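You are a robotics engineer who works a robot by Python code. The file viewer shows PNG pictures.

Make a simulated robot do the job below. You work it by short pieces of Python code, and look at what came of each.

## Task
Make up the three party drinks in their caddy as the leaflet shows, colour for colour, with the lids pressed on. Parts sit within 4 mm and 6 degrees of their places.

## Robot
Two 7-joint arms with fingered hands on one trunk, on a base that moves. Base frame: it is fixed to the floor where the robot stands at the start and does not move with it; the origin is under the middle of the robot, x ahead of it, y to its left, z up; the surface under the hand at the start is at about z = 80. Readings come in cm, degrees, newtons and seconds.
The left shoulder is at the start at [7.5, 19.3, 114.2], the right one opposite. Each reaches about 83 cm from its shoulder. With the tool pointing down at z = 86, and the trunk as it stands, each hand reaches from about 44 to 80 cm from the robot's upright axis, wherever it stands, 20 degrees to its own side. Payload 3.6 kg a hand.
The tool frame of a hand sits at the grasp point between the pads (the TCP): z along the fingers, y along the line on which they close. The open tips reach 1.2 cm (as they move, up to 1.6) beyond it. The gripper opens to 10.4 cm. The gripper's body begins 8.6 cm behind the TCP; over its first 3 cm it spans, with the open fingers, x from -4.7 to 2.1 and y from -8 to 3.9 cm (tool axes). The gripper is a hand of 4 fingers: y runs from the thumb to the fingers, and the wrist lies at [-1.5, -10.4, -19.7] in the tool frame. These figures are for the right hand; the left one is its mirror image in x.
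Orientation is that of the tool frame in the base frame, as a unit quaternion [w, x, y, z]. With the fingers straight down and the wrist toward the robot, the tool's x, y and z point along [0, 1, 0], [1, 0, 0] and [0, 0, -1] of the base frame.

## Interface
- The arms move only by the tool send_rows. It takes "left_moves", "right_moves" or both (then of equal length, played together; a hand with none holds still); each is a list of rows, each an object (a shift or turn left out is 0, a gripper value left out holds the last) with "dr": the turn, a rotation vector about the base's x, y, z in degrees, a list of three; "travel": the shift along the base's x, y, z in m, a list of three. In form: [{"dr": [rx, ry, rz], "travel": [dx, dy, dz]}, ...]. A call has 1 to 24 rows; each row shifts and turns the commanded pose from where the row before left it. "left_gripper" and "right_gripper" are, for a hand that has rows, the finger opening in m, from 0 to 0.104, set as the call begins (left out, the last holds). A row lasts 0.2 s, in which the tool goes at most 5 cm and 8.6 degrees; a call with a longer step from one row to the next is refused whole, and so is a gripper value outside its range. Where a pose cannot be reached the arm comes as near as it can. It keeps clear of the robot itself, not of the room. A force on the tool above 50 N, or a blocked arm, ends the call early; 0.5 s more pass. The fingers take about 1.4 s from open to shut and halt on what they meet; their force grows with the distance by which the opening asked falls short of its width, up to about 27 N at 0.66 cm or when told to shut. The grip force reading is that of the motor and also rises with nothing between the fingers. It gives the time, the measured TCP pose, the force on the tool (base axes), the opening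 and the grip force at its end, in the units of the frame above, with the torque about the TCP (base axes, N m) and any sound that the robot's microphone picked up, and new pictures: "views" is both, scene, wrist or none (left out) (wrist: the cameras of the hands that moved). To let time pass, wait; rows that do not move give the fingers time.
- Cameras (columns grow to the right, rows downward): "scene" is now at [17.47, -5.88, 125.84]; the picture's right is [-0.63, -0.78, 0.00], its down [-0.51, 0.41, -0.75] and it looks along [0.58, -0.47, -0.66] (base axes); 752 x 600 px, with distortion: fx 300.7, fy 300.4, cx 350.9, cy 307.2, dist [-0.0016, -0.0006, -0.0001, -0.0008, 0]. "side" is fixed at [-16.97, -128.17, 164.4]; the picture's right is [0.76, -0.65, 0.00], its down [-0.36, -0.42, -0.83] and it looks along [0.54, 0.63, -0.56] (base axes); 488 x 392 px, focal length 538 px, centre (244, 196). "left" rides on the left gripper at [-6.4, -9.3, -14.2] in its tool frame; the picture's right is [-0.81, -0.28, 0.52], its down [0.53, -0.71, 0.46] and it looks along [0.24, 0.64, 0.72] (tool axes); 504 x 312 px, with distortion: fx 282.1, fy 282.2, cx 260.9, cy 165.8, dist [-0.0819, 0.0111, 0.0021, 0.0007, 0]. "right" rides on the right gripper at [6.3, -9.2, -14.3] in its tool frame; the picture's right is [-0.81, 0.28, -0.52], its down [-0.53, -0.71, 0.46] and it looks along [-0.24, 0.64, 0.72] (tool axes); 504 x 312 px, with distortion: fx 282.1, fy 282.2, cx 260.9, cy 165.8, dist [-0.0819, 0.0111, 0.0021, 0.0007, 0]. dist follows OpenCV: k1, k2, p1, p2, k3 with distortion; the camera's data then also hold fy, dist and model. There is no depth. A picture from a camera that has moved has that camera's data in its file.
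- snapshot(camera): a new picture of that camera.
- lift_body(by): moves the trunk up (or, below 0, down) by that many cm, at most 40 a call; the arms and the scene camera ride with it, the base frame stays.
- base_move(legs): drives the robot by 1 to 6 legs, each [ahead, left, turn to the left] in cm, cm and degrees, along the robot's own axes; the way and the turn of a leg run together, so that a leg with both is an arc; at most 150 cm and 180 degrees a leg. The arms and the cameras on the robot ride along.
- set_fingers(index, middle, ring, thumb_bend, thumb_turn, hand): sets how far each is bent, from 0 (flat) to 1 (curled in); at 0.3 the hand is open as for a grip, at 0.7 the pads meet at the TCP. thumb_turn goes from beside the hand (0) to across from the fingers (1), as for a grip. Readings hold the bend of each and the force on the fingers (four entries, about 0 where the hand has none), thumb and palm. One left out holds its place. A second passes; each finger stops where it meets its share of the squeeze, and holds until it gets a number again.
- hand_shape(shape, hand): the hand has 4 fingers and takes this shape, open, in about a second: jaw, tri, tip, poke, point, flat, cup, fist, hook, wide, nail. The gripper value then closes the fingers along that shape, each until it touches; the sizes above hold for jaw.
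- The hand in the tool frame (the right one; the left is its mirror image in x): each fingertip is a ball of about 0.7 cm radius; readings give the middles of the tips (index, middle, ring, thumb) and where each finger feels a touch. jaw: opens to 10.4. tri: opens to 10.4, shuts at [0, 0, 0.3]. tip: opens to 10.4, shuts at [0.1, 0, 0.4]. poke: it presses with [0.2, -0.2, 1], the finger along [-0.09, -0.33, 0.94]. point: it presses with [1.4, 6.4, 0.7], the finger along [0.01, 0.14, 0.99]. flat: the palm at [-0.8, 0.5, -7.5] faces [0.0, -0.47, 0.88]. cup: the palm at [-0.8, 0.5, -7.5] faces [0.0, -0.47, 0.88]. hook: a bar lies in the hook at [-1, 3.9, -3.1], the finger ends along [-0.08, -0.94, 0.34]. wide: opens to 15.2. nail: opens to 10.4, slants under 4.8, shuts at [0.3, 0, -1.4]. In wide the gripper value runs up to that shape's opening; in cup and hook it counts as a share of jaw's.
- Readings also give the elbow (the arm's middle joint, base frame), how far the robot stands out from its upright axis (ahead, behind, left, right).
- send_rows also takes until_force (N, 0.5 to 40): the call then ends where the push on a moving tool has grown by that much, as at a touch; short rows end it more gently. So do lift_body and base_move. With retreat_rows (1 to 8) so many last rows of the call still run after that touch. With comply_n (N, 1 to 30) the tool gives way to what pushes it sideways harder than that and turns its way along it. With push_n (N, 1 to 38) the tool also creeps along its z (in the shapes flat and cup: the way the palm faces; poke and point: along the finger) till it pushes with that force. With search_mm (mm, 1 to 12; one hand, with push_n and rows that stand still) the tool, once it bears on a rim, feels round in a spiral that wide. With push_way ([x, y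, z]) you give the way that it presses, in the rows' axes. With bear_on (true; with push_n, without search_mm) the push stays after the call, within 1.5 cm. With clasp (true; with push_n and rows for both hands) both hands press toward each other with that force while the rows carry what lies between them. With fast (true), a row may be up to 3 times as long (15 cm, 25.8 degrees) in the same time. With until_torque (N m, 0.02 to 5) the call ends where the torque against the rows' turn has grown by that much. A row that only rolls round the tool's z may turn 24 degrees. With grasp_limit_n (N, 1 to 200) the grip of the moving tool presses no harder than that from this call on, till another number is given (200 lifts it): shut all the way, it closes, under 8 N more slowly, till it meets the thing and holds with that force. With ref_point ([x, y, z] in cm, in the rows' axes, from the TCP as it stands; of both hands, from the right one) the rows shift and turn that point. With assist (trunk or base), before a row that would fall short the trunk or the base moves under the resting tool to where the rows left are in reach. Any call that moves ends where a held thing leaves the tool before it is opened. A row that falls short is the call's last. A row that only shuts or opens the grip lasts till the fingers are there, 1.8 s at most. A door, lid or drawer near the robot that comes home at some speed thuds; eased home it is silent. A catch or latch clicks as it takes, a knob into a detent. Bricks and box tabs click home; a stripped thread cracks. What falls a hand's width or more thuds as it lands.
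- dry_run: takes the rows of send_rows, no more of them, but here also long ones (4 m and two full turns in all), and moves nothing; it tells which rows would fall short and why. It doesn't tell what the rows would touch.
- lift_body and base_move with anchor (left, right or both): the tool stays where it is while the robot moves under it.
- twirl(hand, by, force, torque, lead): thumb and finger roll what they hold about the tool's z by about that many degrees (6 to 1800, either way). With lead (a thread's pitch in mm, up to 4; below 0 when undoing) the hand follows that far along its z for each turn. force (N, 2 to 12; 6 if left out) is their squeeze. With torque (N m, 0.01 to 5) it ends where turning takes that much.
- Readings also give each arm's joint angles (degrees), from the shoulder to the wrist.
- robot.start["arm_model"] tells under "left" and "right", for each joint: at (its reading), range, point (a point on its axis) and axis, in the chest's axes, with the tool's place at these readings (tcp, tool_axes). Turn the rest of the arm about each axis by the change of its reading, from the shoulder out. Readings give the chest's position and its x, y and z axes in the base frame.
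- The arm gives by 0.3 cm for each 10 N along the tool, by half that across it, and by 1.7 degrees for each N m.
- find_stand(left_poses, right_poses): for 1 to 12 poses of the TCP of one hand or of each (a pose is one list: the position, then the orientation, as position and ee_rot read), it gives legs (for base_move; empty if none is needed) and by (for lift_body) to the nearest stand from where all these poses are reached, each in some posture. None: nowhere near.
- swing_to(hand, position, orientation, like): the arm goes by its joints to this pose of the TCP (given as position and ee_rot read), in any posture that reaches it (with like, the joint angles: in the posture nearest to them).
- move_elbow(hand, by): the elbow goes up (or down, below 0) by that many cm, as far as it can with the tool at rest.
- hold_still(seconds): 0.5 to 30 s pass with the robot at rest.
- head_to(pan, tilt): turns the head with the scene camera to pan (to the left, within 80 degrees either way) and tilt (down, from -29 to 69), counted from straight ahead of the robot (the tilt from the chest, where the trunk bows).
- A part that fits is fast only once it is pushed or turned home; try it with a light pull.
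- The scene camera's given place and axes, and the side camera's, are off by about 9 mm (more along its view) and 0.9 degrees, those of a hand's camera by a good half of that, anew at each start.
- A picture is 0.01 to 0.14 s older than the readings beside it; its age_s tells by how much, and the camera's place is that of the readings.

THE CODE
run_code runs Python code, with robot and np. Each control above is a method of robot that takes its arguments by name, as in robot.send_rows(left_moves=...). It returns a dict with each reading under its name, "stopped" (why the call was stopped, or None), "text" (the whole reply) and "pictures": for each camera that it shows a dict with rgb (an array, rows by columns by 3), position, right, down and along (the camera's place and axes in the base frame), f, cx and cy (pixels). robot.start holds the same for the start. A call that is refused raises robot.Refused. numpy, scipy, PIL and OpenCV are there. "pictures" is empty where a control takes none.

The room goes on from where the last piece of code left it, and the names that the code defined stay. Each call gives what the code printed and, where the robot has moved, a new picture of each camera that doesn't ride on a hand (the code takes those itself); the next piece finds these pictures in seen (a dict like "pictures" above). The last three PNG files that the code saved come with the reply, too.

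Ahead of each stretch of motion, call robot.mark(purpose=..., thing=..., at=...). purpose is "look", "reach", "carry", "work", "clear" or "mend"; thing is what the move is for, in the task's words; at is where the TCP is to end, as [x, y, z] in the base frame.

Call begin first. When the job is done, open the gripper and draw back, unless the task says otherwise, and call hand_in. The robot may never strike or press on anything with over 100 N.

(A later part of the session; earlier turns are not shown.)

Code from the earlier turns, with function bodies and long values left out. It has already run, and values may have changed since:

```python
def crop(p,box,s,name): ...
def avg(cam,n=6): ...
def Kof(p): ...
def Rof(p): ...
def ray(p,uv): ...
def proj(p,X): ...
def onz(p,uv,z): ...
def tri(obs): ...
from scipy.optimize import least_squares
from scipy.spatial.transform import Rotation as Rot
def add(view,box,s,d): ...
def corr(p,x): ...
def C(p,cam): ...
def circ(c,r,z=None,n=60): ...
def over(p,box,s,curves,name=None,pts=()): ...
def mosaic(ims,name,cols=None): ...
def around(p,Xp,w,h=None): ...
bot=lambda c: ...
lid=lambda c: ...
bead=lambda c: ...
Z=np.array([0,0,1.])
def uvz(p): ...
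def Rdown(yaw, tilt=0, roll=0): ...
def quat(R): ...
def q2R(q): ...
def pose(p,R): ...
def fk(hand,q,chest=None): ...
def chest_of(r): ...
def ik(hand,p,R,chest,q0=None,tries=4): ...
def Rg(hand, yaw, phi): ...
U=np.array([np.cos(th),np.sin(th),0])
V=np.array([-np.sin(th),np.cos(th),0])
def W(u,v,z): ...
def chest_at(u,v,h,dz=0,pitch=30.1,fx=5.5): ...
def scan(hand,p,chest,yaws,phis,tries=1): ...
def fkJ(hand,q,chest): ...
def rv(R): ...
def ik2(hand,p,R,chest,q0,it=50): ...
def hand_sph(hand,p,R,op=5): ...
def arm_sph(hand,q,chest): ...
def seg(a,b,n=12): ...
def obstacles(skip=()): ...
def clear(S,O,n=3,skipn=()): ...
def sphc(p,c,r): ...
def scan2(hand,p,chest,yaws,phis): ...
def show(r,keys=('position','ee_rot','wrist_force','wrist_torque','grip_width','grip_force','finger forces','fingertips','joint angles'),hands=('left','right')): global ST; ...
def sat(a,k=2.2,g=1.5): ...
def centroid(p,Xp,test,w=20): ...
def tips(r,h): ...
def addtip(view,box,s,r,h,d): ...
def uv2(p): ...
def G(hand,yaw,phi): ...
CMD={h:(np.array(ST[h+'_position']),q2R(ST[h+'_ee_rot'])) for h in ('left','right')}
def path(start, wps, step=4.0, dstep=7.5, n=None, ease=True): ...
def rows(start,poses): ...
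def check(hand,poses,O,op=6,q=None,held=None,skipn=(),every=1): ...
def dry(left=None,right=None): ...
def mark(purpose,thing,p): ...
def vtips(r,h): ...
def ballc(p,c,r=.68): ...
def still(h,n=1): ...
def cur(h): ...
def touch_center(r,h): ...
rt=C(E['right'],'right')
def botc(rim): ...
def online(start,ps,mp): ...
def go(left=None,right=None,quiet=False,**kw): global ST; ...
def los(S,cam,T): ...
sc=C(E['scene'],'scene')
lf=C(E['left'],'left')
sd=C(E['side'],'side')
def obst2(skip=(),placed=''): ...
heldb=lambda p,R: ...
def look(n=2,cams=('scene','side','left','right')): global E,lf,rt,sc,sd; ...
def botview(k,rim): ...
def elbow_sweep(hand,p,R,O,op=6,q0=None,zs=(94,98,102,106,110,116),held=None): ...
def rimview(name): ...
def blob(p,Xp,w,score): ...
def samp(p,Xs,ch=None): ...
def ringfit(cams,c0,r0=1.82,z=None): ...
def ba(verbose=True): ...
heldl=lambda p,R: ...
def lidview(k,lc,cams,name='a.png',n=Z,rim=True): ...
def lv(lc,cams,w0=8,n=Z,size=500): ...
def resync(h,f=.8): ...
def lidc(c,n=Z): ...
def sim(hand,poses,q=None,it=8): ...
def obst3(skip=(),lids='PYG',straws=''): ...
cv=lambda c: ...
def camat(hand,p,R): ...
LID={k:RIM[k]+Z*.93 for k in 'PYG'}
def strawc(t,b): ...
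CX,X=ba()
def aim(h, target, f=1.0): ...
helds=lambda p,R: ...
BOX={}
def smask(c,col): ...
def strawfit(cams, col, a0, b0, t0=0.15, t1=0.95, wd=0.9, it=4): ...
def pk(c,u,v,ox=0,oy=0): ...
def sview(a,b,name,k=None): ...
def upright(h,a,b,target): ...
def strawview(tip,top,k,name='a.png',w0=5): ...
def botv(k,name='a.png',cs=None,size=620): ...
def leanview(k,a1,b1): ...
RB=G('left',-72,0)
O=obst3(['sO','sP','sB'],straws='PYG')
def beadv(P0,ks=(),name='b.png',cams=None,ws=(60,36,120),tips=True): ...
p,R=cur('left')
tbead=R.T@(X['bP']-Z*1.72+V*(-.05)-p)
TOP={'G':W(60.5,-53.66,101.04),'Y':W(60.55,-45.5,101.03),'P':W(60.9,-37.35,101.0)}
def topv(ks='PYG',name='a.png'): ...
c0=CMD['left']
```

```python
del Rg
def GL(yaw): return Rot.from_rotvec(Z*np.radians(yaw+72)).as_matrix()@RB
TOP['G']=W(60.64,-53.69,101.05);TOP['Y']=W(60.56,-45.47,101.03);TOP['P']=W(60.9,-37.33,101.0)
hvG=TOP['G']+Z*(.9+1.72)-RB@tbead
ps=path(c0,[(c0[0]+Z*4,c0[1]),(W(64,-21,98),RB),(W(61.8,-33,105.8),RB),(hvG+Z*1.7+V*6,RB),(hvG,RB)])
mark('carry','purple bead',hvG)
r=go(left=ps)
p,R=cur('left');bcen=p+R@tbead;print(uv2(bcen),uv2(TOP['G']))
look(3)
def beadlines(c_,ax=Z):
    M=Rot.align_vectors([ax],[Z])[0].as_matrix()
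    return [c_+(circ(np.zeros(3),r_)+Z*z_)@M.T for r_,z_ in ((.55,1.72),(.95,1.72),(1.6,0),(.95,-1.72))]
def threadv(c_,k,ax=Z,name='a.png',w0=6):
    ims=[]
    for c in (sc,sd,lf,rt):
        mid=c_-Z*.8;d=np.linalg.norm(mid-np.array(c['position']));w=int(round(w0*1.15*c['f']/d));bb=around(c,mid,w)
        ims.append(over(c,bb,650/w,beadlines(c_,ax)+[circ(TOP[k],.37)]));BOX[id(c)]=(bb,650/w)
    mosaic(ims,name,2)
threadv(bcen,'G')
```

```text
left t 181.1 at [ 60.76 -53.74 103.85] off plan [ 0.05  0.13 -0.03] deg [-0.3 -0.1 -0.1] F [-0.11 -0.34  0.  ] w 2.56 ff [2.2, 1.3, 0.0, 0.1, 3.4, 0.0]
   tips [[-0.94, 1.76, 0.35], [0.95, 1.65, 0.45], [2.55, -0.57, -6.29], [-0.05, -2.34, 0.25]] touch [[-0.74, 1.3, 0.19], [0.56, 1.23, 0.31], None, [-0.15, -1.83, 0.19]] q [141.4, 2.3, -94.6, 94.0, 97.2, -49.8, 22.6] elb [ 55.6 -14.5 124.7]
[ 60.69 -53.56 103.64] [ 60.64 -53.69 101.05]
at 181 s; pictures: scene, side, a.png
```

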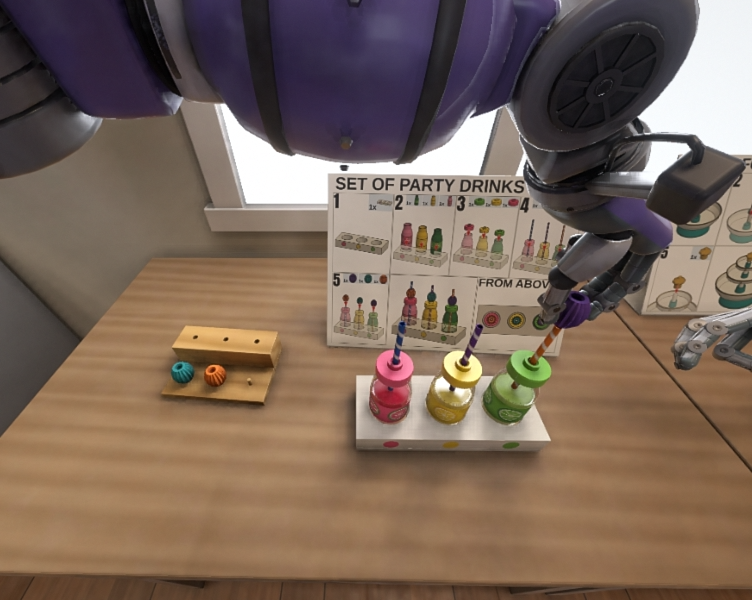

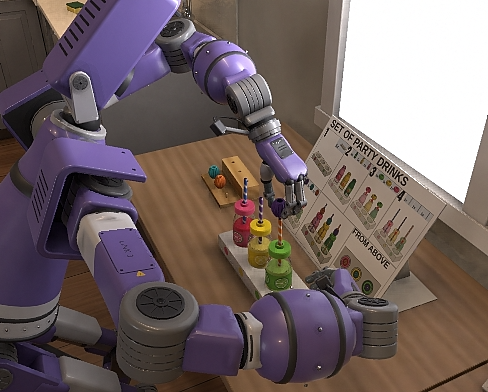

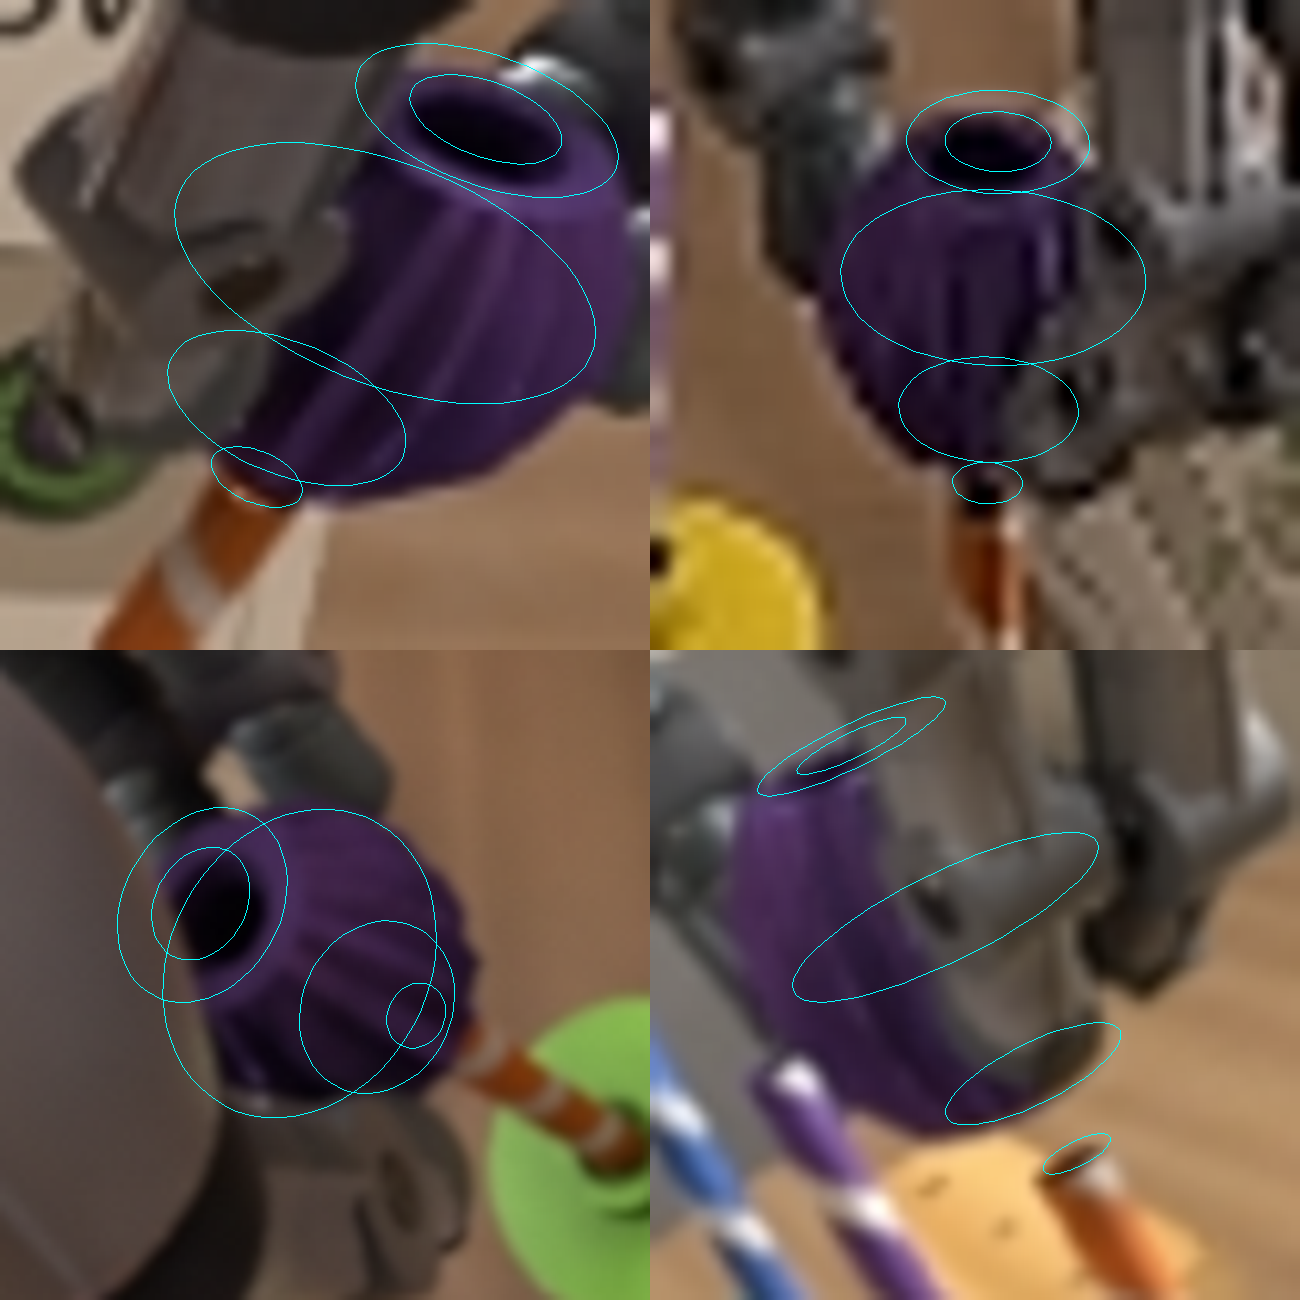

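```python
import cv2
def beadpts(x,sh):
    a_,h_,rt_=sh;cc=h_/np.sqrt(1-(rt_/a_)**2);zz=np.linspace(-h_,h_,15);th=np.linspace(0,2*np.pi,48,endpoint=False)
    P_=np.array([[a_*np.sqrt(1-(z/cc)**2)*np.cos(t),a_*np.sqrt(1-(z/cc)**2)*np.sin(t),z] for z in zz for t in th])
    ax=Z+U*x[3]+V*x[4];ax/=np.linalg.norm(ax);M=Rot.align_vectors([ax],[Z])[0].as_matrix()
    return W(*x[:3])+P_@M.T,ax
def hull(c,P_): 
    q=np.array(proj(c,P_),np.float32).reshape(-1,2);return cv2.convexHull(q)
def beadfit(sil,holes,c0_,sh0=(1.63,1.75,.92),wt={},fitshape=True):
    def res(y):
        x=y[:5];sh=np.array(sh0)+(y[5:] if fitshape else 0);P_,ax=beadpts(x,sh);out=[]
        for c,pts in sil:
            H=hull(c,P_);s=np.linalg.norm(W(*x[:3])-np.array(c['position']))/c['f']
            out+=[cv2.pointPolygonTest(H,(float(q[0]),float(q[1])),True)*s/.06*wt.get(id(c),1) for q in pts]
        for c,q in holes:
            s=np.linalg.norm(W(*x[:3])-np.array(c['position']))/c['f']
            out+=list((np.array(proj(c,W(*x[:3])+ax*sh[1])).ravel()-q)*s/.05*wt.get(id(c),1))
        return np.r_[out,y[5:]/.08,x[3:5]/.15]
    y0=np.r_[np.array([U,V,Z])@c0_,0,0,0,0,0]
    s=least_squares(res,y0,diff_step=None,x_scale=[1,1,1,.3,.3,1,1,1],jac=lambda y:np.array([(res(y+e*.01)-res(y-e*.01))/.02 for e in np.eye(8)]).T,loss='soft_l1')
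    y=s.x;sh=np.array(sh0)+y[5:];P_,ax=beadpts(y[:5],sh)
    print('centre',np.round(y[:3],2),'tilt deg',np.round(np.degrees(y[3:5]),1),'shape',np.round(sh,2),'bottom',uv2(W(*y[:3])-ax*sh[1]),'res',np.round(s.fun[:-5]*.06,2))
    return W(*y[:3]),ax,sh,P_
def fitview(c_,P_,k,ax,sh,name='a.png'):
    ims=[];M=Rot.align_vectors([ax],[Z])[0].as_matrix()
    for c in (sc,sd,lf,rt):
        bb,s=BOX[id(c)]
        q=np.array(proj(c,P_),np.float32).reshape(-1,2);idx=cv2.convexHull(q,returnPoints=False).ravel()
        ims.append(over(c,bb,s,[P_[np.r_[idx,idx[0]]],c_+(circ(np.zeros(3),.55)+Z*sh[1])@M.T,c_+(circ(np.zeros(3),.55)-Z*sh[1])@M.T,circ(TOP[k],.37)]))
    mosaic(ims,name,2)
OFS={'sc':(0,0),'sd':(650,0),'lf':(0,650),'rt':(650,650)}
def PK(n,pts): c=globals()[n];return (c,[pk(c,u,v,*OFS[n]) for u,v in pts])
def HK(n,u,v): c=globals()[n];return (c,pk(c,u,v,*OFS[n]))
sil=[PK('sc',[(330,508),(400,497),(470,478),(540,432),(590,390),(632,230),(430,68)]),
     PK('sd',[(822,260),(820,305),(840,360),(875,420),(915,462),(850,190),(900,140)]),
     PK('lf',[(300,797),(380,815),(440,880),(465,940),(478,990),(470,1030),(440,1080),(380,1100)]),
     PK('rt',[(750,790),(732,860),(735,930),(760,1000),(870,1112),(930,1136),(990,1125)])]
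holes=[HK('sc',488,135),HK('sd',988,148),HK('lf',210,905)]
cB,axB,shB,PB=beadfit(sil,holes,bcen,wt={id(lf):.4})
fitview(cB,PB,'G',axB,shB)
```

```text
centre [ 60.47 -53.5  103.61] tilt deg [ 3.2 -1.5] shape [1.58 1.7  0.89] bottom [ 60.37 -53.46 101.91] res [-0.04  0.05  0.02  0.04 -0.04  0.03  0.   -0.01 -0.01  0.07  0.05 -0.09
  0.06  0.14  0.01 -0.    0.05  0.07  0.03  0.03  0.02  0.08 -0.01 -0.05
 -0.1  -0.11 -0.04 -0.02  0.01  0.   -0.01 -0.03  0.    0.02 -0.01]
at 181 s; pictures: a.png
```

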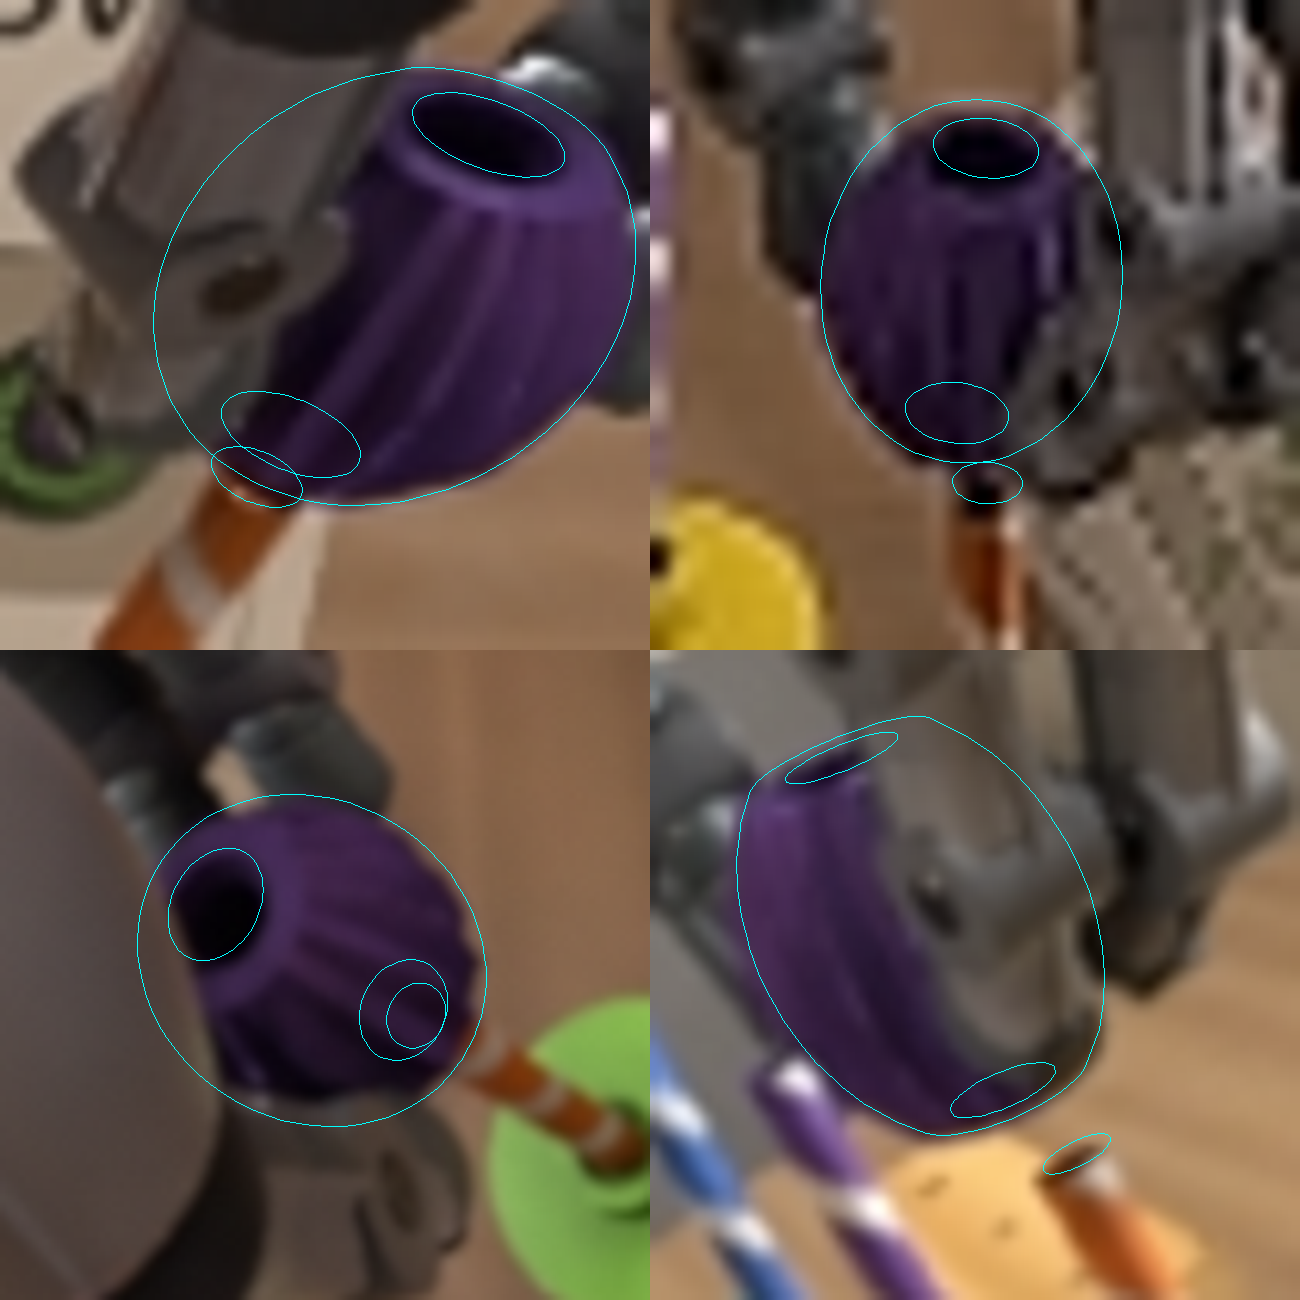

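```python
def level(c_,ax,target,f=.7,h=1.71):
    p,R=cur('left');k_=np.cross(ax,Z);M=Rot.from_rotvec(k_*f).as_matrix()
    pn=target-M@(c_-ax*h-p);return CMD['left'][0]+(pn-p),M@CMD['left'][1]
p,R=cur('left');tbead=R.T@(cB-p);tax=R.T@axB;print(tbead,tax)
w=level(cB,axB,TOP['G']+Z*.35);print(uv2(w[0]-CMD['left'][0]))
mark('carry','purple bead',w[0])
r=go(left=[(w[0]+Z*.2,w[1]),w])
p,R=cur('left');cB=p+R@tbead;axB=R@tax;print(uv2(cB-axB*1.71),uv2(TOP['G']))
look(3)
def predview(c_,ax,k,sh=(1.58,1.70,.89),w0=6,name='a.png'):
    for c in (sc,sd,lf,rt):
        mid=c_-Z*.8;d=np.linalg.norm(mid-np.array(c['position']));w=int(round(w0*1.15*c['f']/d));BOX[id(c)]=(around(c,mid,w),650/w)
    x=np.r_[np.array([U,V,Z])@c_,ax@U/ax[2],ax@V/ax[2]];P_,_=beadpts(x,sh);fitview(c_,P_,k,ax,sh,name)
predview(cB,axB,'G')
```

```text
[-0.20819374 -0.31522244  0.24024359] [ 0.04741694  0.04743515 -0.99774824]
[ 0.19 -0.2  -0.48]
left t 181.8 at [ 60.9  -54.03 103.33] off plan [ 0.    0.03 -0.06] deg [-0.3  0.  -0.1] F [ 0.71  0.82 -0.1 ] w 2.58 ff [2.2, 1.3, 0.0, 0.0, 3.4, 0.0]
   tips [[-0.94, 1.76, 0.35], [0.81, 1.71, 0.33], [2.43, -0.67, -6.22], [-0.05, -2.34, 0.25]] touch [[-0.68, 1.3, 0.21], [0.68, 1.16, 0.27], None, [-0.11, -1.81, 0.22]] q [141.6, 2.6, -95.7, 95.8, 93.6, -47.7, 25.2] elb [ 55.7 -14.5 125. ]
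[ 60.59 -53.79 101.36] [ 60.64 -53.69 101.05]
at 182 s; pictures: scene, side, a.png
```

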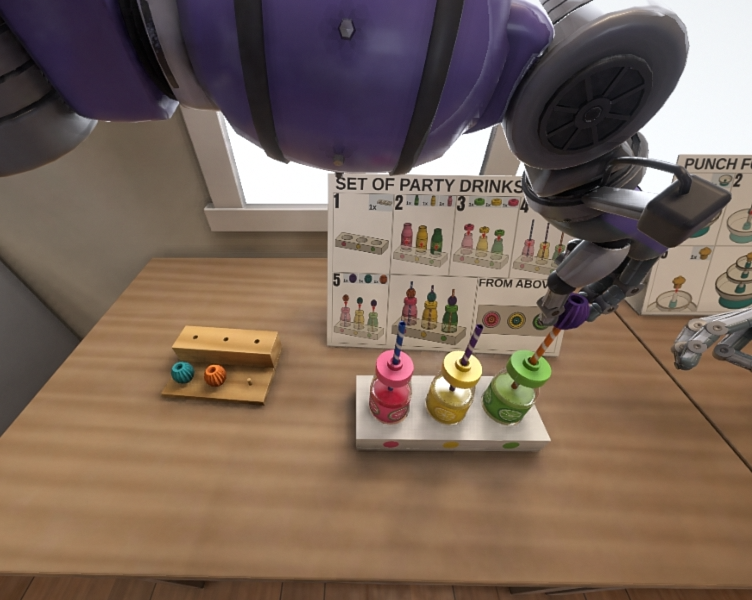

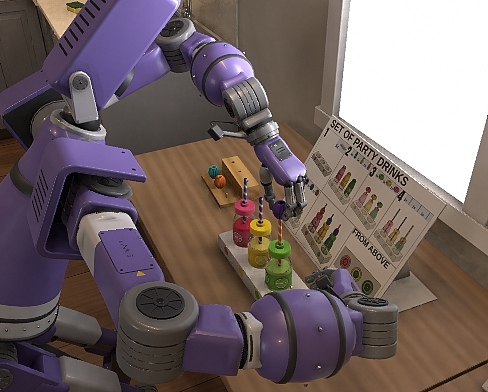

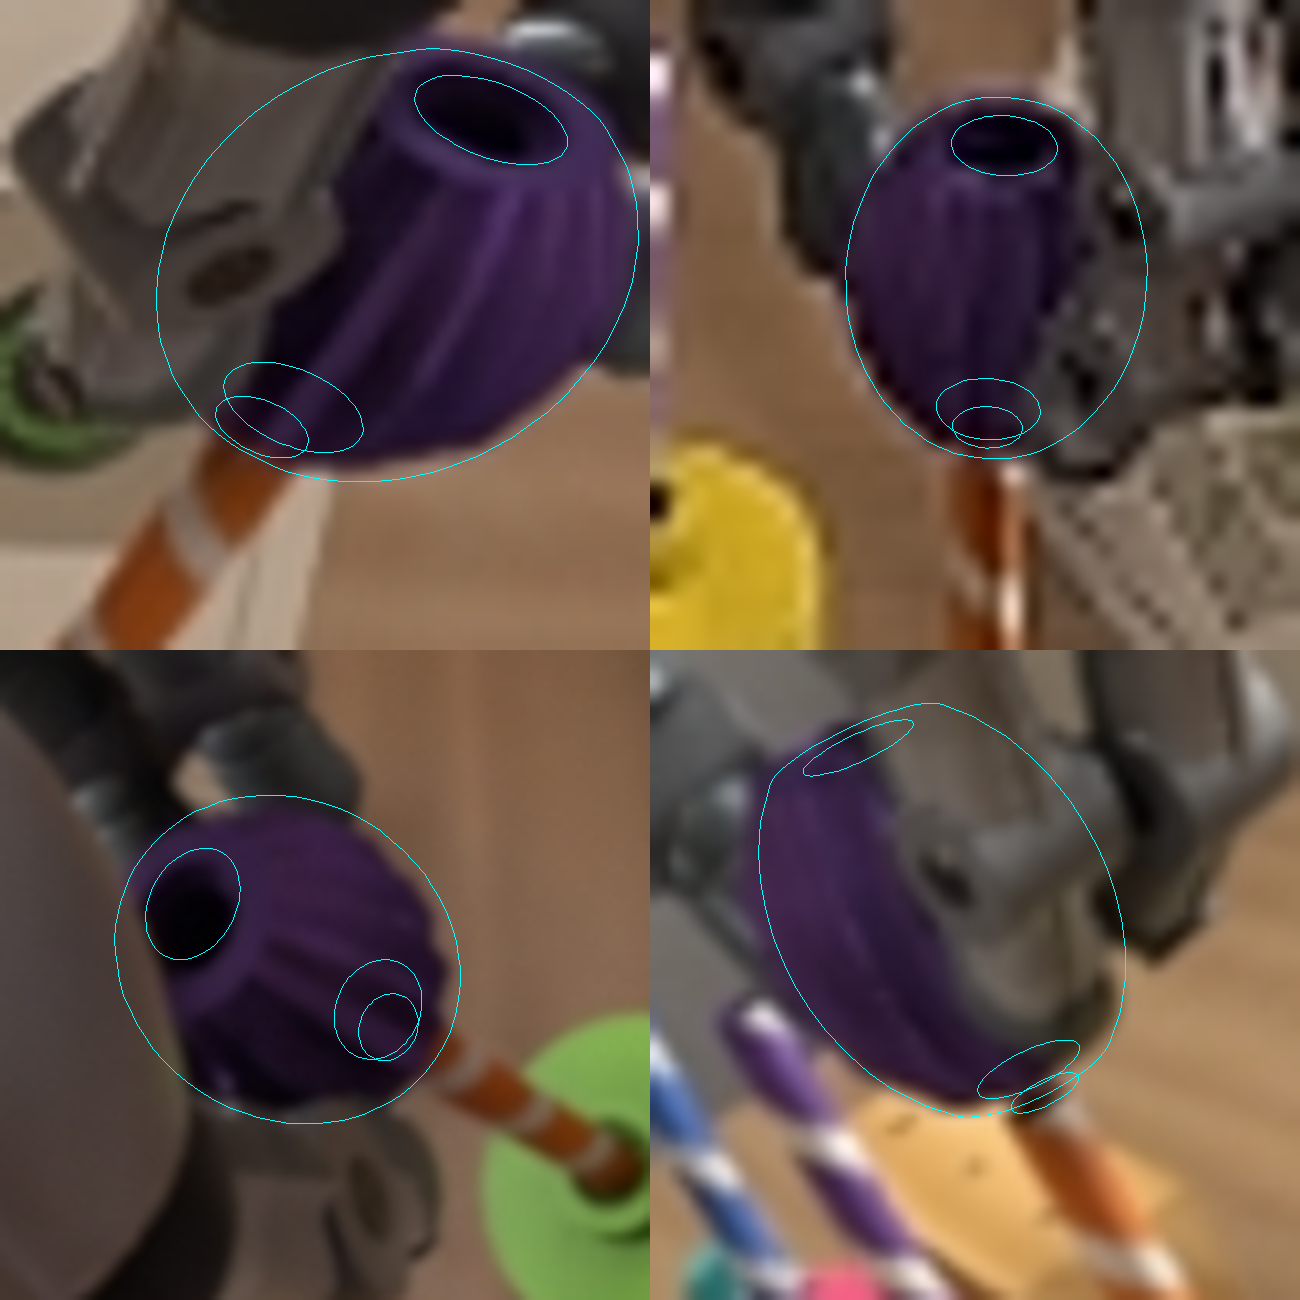

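```python
w=(CMD['left'][0]+U*.08+V*.07,CMD['left'][1])
mark('carry','purple bead',w[0]-Z*2.6)
r=go(left=[(w[0]-Z*z,w[1]) for z in (.1,.35,.6,.9,1.3,1.7,2.15,2.6)],until_force=1.5)
p,R=cur('left');cB=p+R@tbead;axB=R@tax;print(uv2(cB-axB*1.71),uv2(TOP['G']))
look(3);predview(cB,axB,'G',w0=7.5)
```

```text
left t 183.8 at [ 60.95 -54.18 100.8 ] off plan [-0.03 -0.19  0.01] deg [-0.2  0.1 -0.1] F [ 0.12 -0.07  0.8 ] w 2.58 ff [2.1, 1.3, 0.0, 0.0, 3.4, 0.1]
   tips [[-0.94, 1.76, 0.35], [0.98, 1.66, 0.34], [2.43, -0.67, -6.22], [-0.05, -2.34, 0.25]] touch [[-0.72, 1.33, 0.16], [0.64, 1.17, 0.29], None, [-0.06, -1.74, 0.16]] q [140.1, 1.8, -98.6, 96.5, 90.5, -44.8, 27.3] elb [ 55.6 -14.5 124.1]
[ 60.62 -53.94  98.83] [ 60.64 -53.69 101.05]
at 184 s; pictures: scene, side, a.png
```

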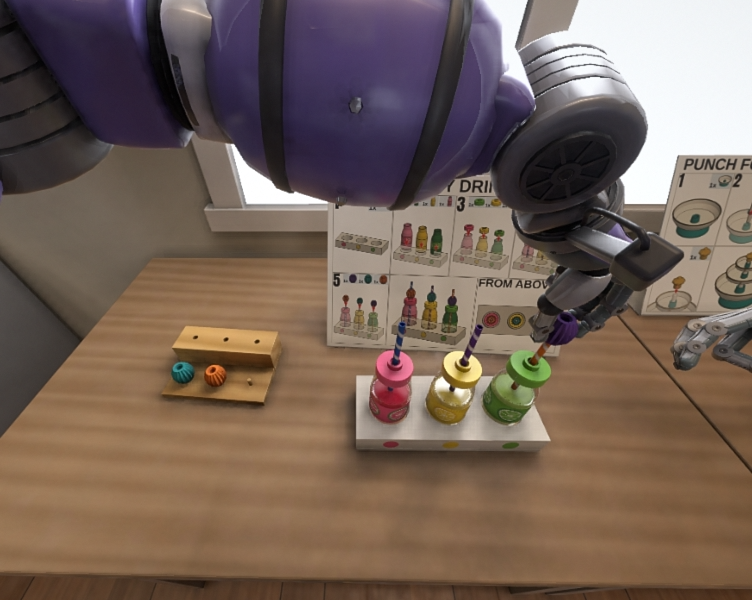

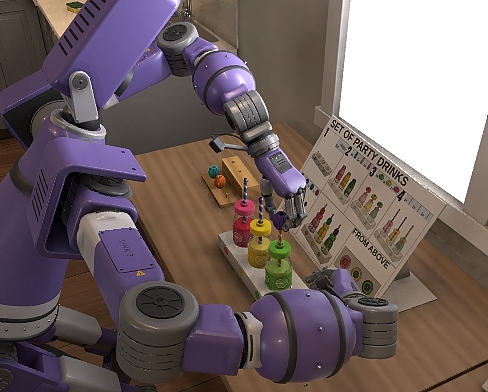

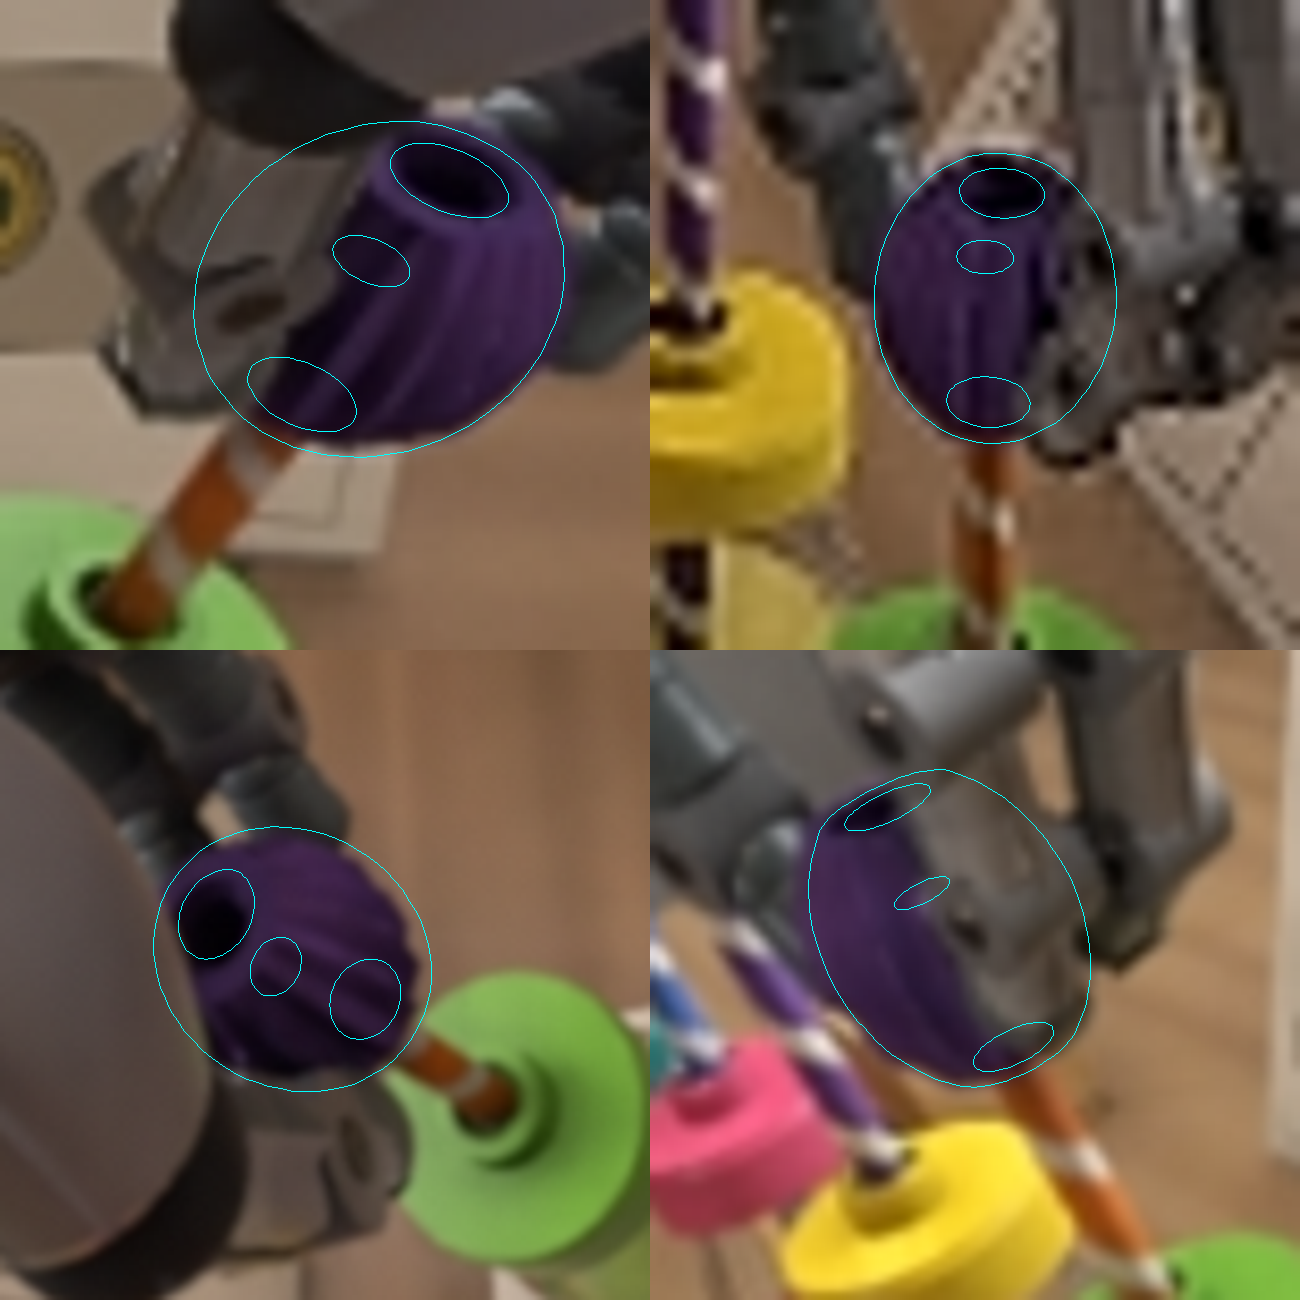

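```python
w=(CMD['left'][0]+V*.12,CMD['left'][1])
mark('carry','purple bead',w[0]-Z*4.4)
r=go(left=[(w[0]-Z*z,w[1]) for z in (.5,1,1.5,2,2.5,3,3.5,3.85,4.1,4.3,4.45)],until_force=1.5)
p,R=cur('left');cB=p+R@tbead;axB=R@tax;print(uv2(cB-axB*1.71),uv2(LID['G']))
look(3);predview(cB,axB,'G',w0=8.5)
```

```text
left t 186.4 at [ 61.09 -53.92  96.28] off plan [ 0.11 -0.05 -0.06] deg [-0.2  0.1 -0.1] F [ 0.42 -0.4   0.2 ] w 2.31 ff [1.7, 1.2, 0.0, 0.1, 2.8, 0.0]
   tips [[-0.9, 1.82, 0.35], [0.85, 1.58, 0.35], [2.43, -0.67, -6.22], [0.03, -2.32, 0.33]] touch [[-0.85, 1.13, 0.19], [0.62, 1.11, 0.34], None, [-0.15, -1.69, 0.23]] q [136.2, 1.5, -103.2, 97.8, 83.6, -40.7, 31.0] elb [ 56.7 -14.9 122.2]
[ 60.77 -53.67  94.31] [ 60.6  -53.8   94.54]
at 186 s; pictures: scene, side, a.png
```

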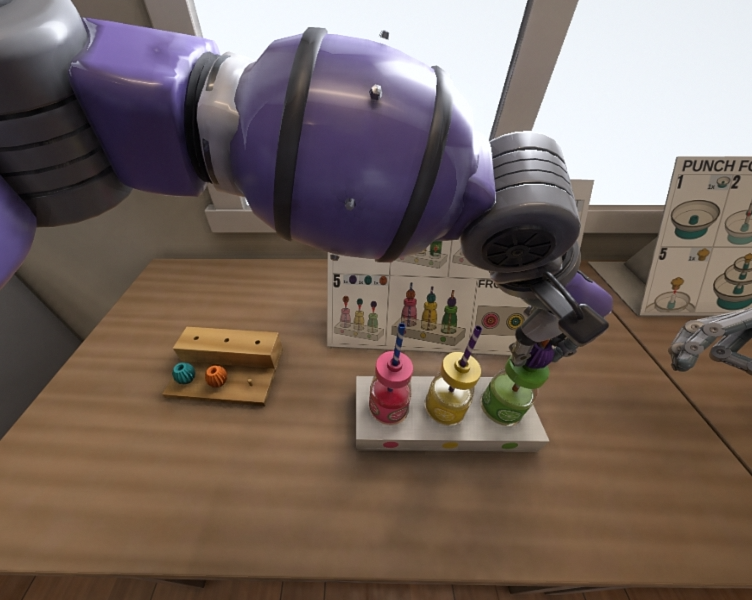

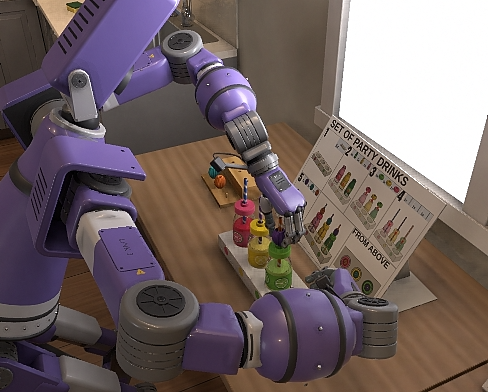

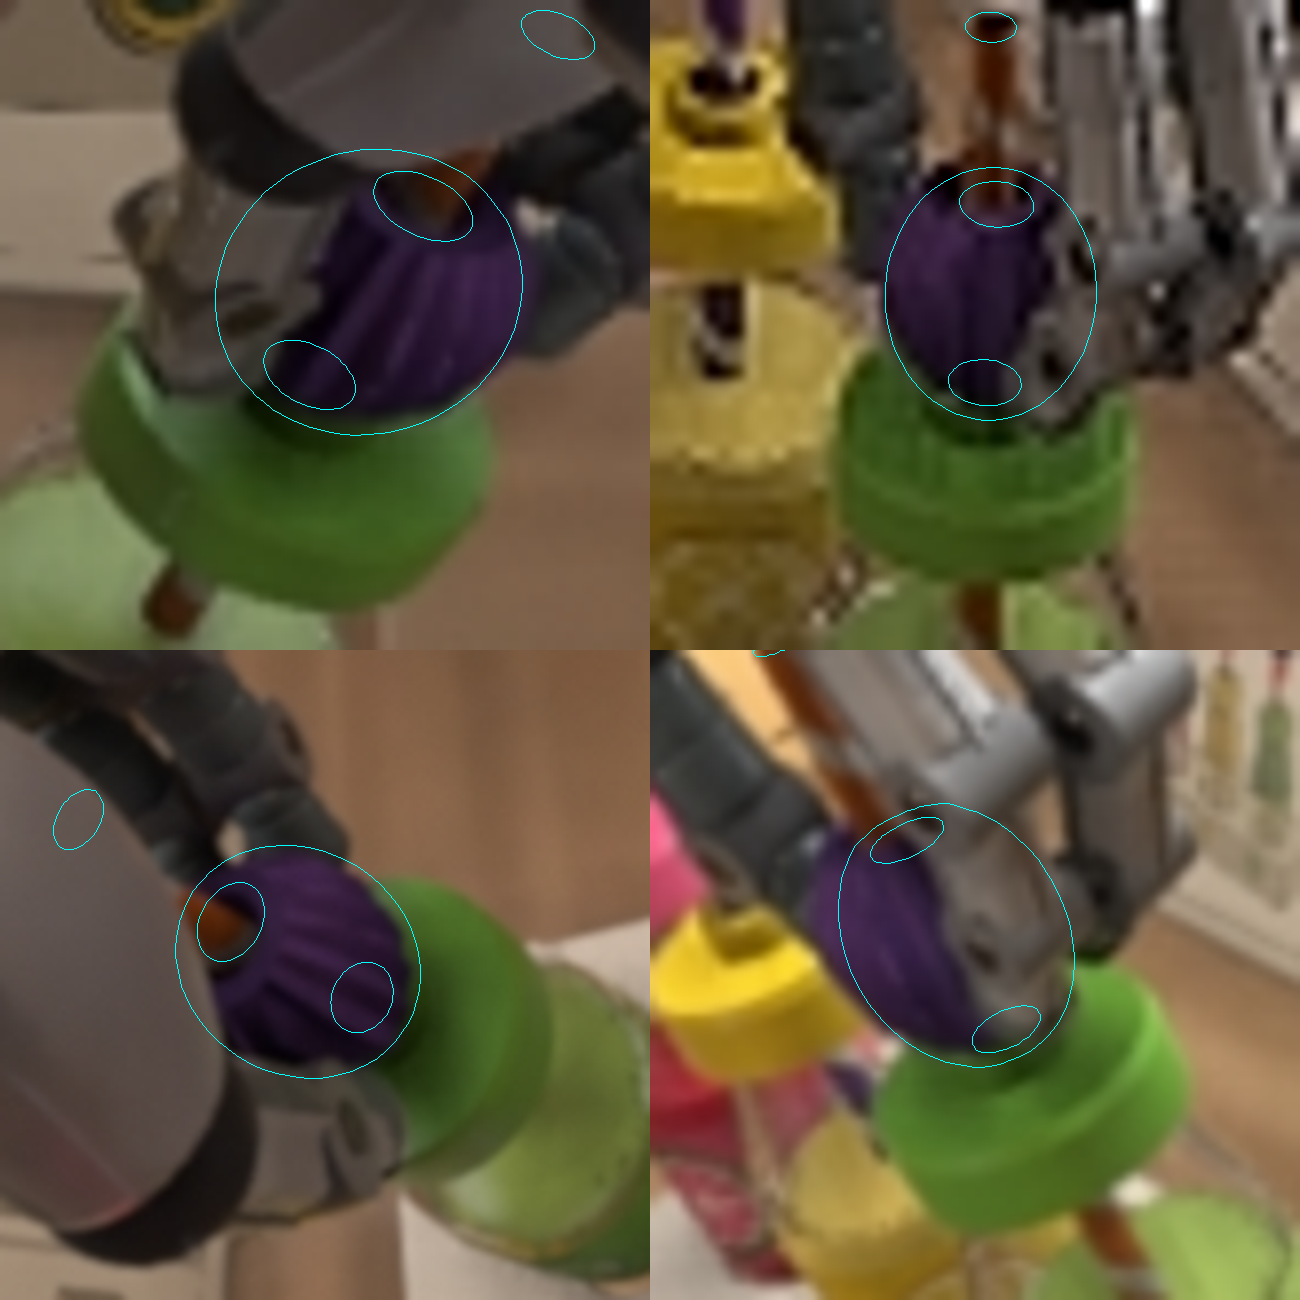

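```python
c0=CMD['left']
mark('clear','purple bead',c0[0]+Z*8)
r=go(left=still('left',2),left_gripper=.041)
def grasp_pose(k): return X[k]*[1,1,0]+Z*82.97-RB@np.array([.04,-.15,0])
gp=grasp_pose('bO')
ps=path(c0,[(c0[0]+Z*3,c0[1]),(c0[0]+Z*7.2,c0[1]),(W(61,-47,105.3),RB),(W(62,-33,105),RB),(W(65,-16,98),RB),(gp+Z*7,RB),(gp+Z*3.4,RB)])
print(len(ps));check('left',ps,O,op=4.1,every=2)
```

```text
left t 187.9 at [ 61.08 -53.93  96.29] off plan [ 0.1  -0.06 -0.05] deg [-0.2  0.1 -0.1] F [-0.28 -0.11 -0.08] w 4.14 ff [0.0, 0.1, 0.0, 0.0, 0.0, 0.0]
   tips [[-0.97, 2.76, 0.43], [0.8, 2.68, 0.43], [2.51, -0.69, -5.69], [-0.01, -2.83, 0.31]] touch None q [136.2, 1.5, -103.2, 97.9, 83.6, -40.7, 31.0] elb [ 56.7 -14.9 122.2]
18
0 [ 61.  -53.9  98.2] err 0.0 marg 25 [132, 3, -96, 97, 82, -48, 28] elb [ 57.  -14.3 120.4] [(1.5, 'stG', 't'), (2.9, 'nkG', 't')]
2 [ 61.  -53.  104.3] err 0.0 marg 26 [131, 4, -83, 96, 86, -61, 23] elb [ 57.  -13.6 120.1] [(2.4, 'stG', 'f'), (4.5, 'stY', 't')]
4 [ 61.  -44.8 105.3] err 0.0 marg 37 [126, 17, -77, 106, 88, -68, 20] elb [ 56.6  -6.5 118.2] [(3.3, 'stY', 'f'), (5.2, 'stP', 't')]
6 [ 61.6 -37.4 105.2] err 0.0 marg 30 [123, 29, -72, 114, 91, -70, 13] elb [5.460e+01 1.000e-01 1.163e+02] [(3.3, 'stP', 't'), (5.4, 'stY', 'f')]
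8 [ 62.3 -30.3 104.7] err 0.0 marg 26 [119, 41, -68, 117, 96, -72, 4] elb [ 51.3   5.7 114.6] [(4.5, 'stP', 'f'), (9.8, 'nkP', 'f')]
10 [ 63.6 -23.2 102.3] err 0.0 marg 26 [113, 53, -66, 117, 100, -72, -8] elb [ 47.   10.2 112.7] [(10.0, 'stP', 'f2'), (11.6, 'nkP', 'f')]
12 [ 64.8 -16.9  98.6] err 0.0 marg 29 [106, 61, -64, 114, 102, -70, -22] elb [ 43.   13.1 111.1] [(13.0, 'rack', 'f'), (15.6, 'stP', 'f2')]
14 [ 65.9 -11.3  93.6] err 0.0 marg 35 [97, 67, -63, 109, 104, -67, -36] elb [ 39.9  14.6 109.7] [(7.9, 'rack', 'f'), (15.2, 'table', 'f2')]
16 [66.1 -9.8 87.7] err 0.0 marg 38 [89, 67, -64, 105, 102, -62, -43] elb [ 39.1  14.7 107.8] [(2.2, 'rack', 'f'), (9.3, 'table', 'f2')]
17 [66.1 -9.8 86.4] err 0.0 marg 39 [87, 67, -64, 105, 102, -61, -44] elb [ 39.   14.6 107.3] [(1.0, 'rack', 'f'), (8.0, 'table', 'f2')]
at 188 s; pictures: scene, side
```

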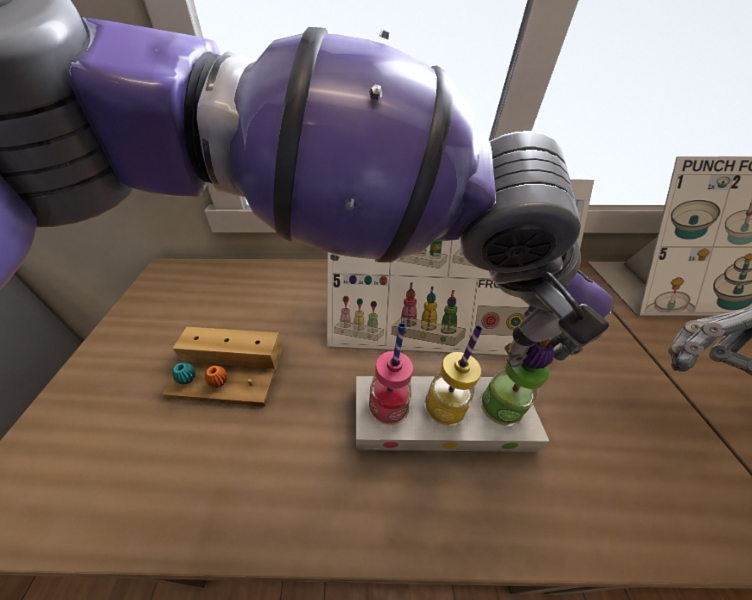

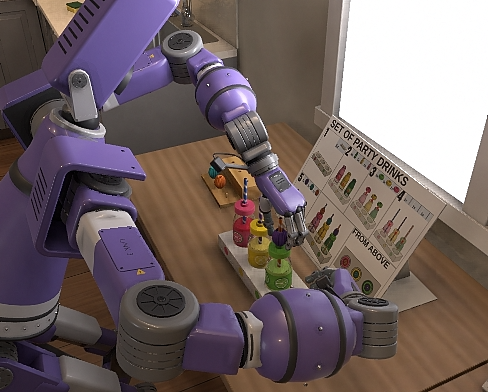

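```python
RO=GL(-76)
def grasp_pose(k,R_): return X[k]*[1,1,0]+Z*82.97-R_@np.array([.04,-.15,0])
gp=grasp_pose('bO',RO)
ps=path(c0,[(c0[0]+Z*3,c0[1]),(c0[0]+Z*7.2,c0[1]),(W(61,-47,105.3),RB),(W(62,-33,105),RB),(W(65,-16,98),RO),(gp+Z*7,RO),(gp+Z*3.4,RO)])
r=go(left=ps[:2],quiet=True) if False else None
mark('reach','orange bead',gp)
r=go(left=ps)
look(3);beadv(X['bO'],[X['bT'],X['bO']])
p,R=cur('left');print(R.T@(X['bO']-p))
botv('G')
```

```text
left t 192.0 at [66.18 -9.71 86.34] off plan [ 0.05  0.06 -0.03] deg [-0.5 -0.1  0. ] F [ 0.04 -0.51 -0.4 ] w 4.14 ff [0.1, 0.0, 0.0, 0.1, 0.0, 0.1]
   tips [[-0.97, 2.76, 0.43], [0.8, 2.68, 0.43], [2.51, -0.69, -5.69], [-0.01, -2.83, 0.31]] touch None q [117.4, 67.6, -101.0, 103.0, 116.4, -51.2, -54.8] elb [ 40.5  14.6 112.7]
[-0.02448133 -0.12256583  1.93336022]
at 192 s; pictures: scene, side, b.png, a.png
```

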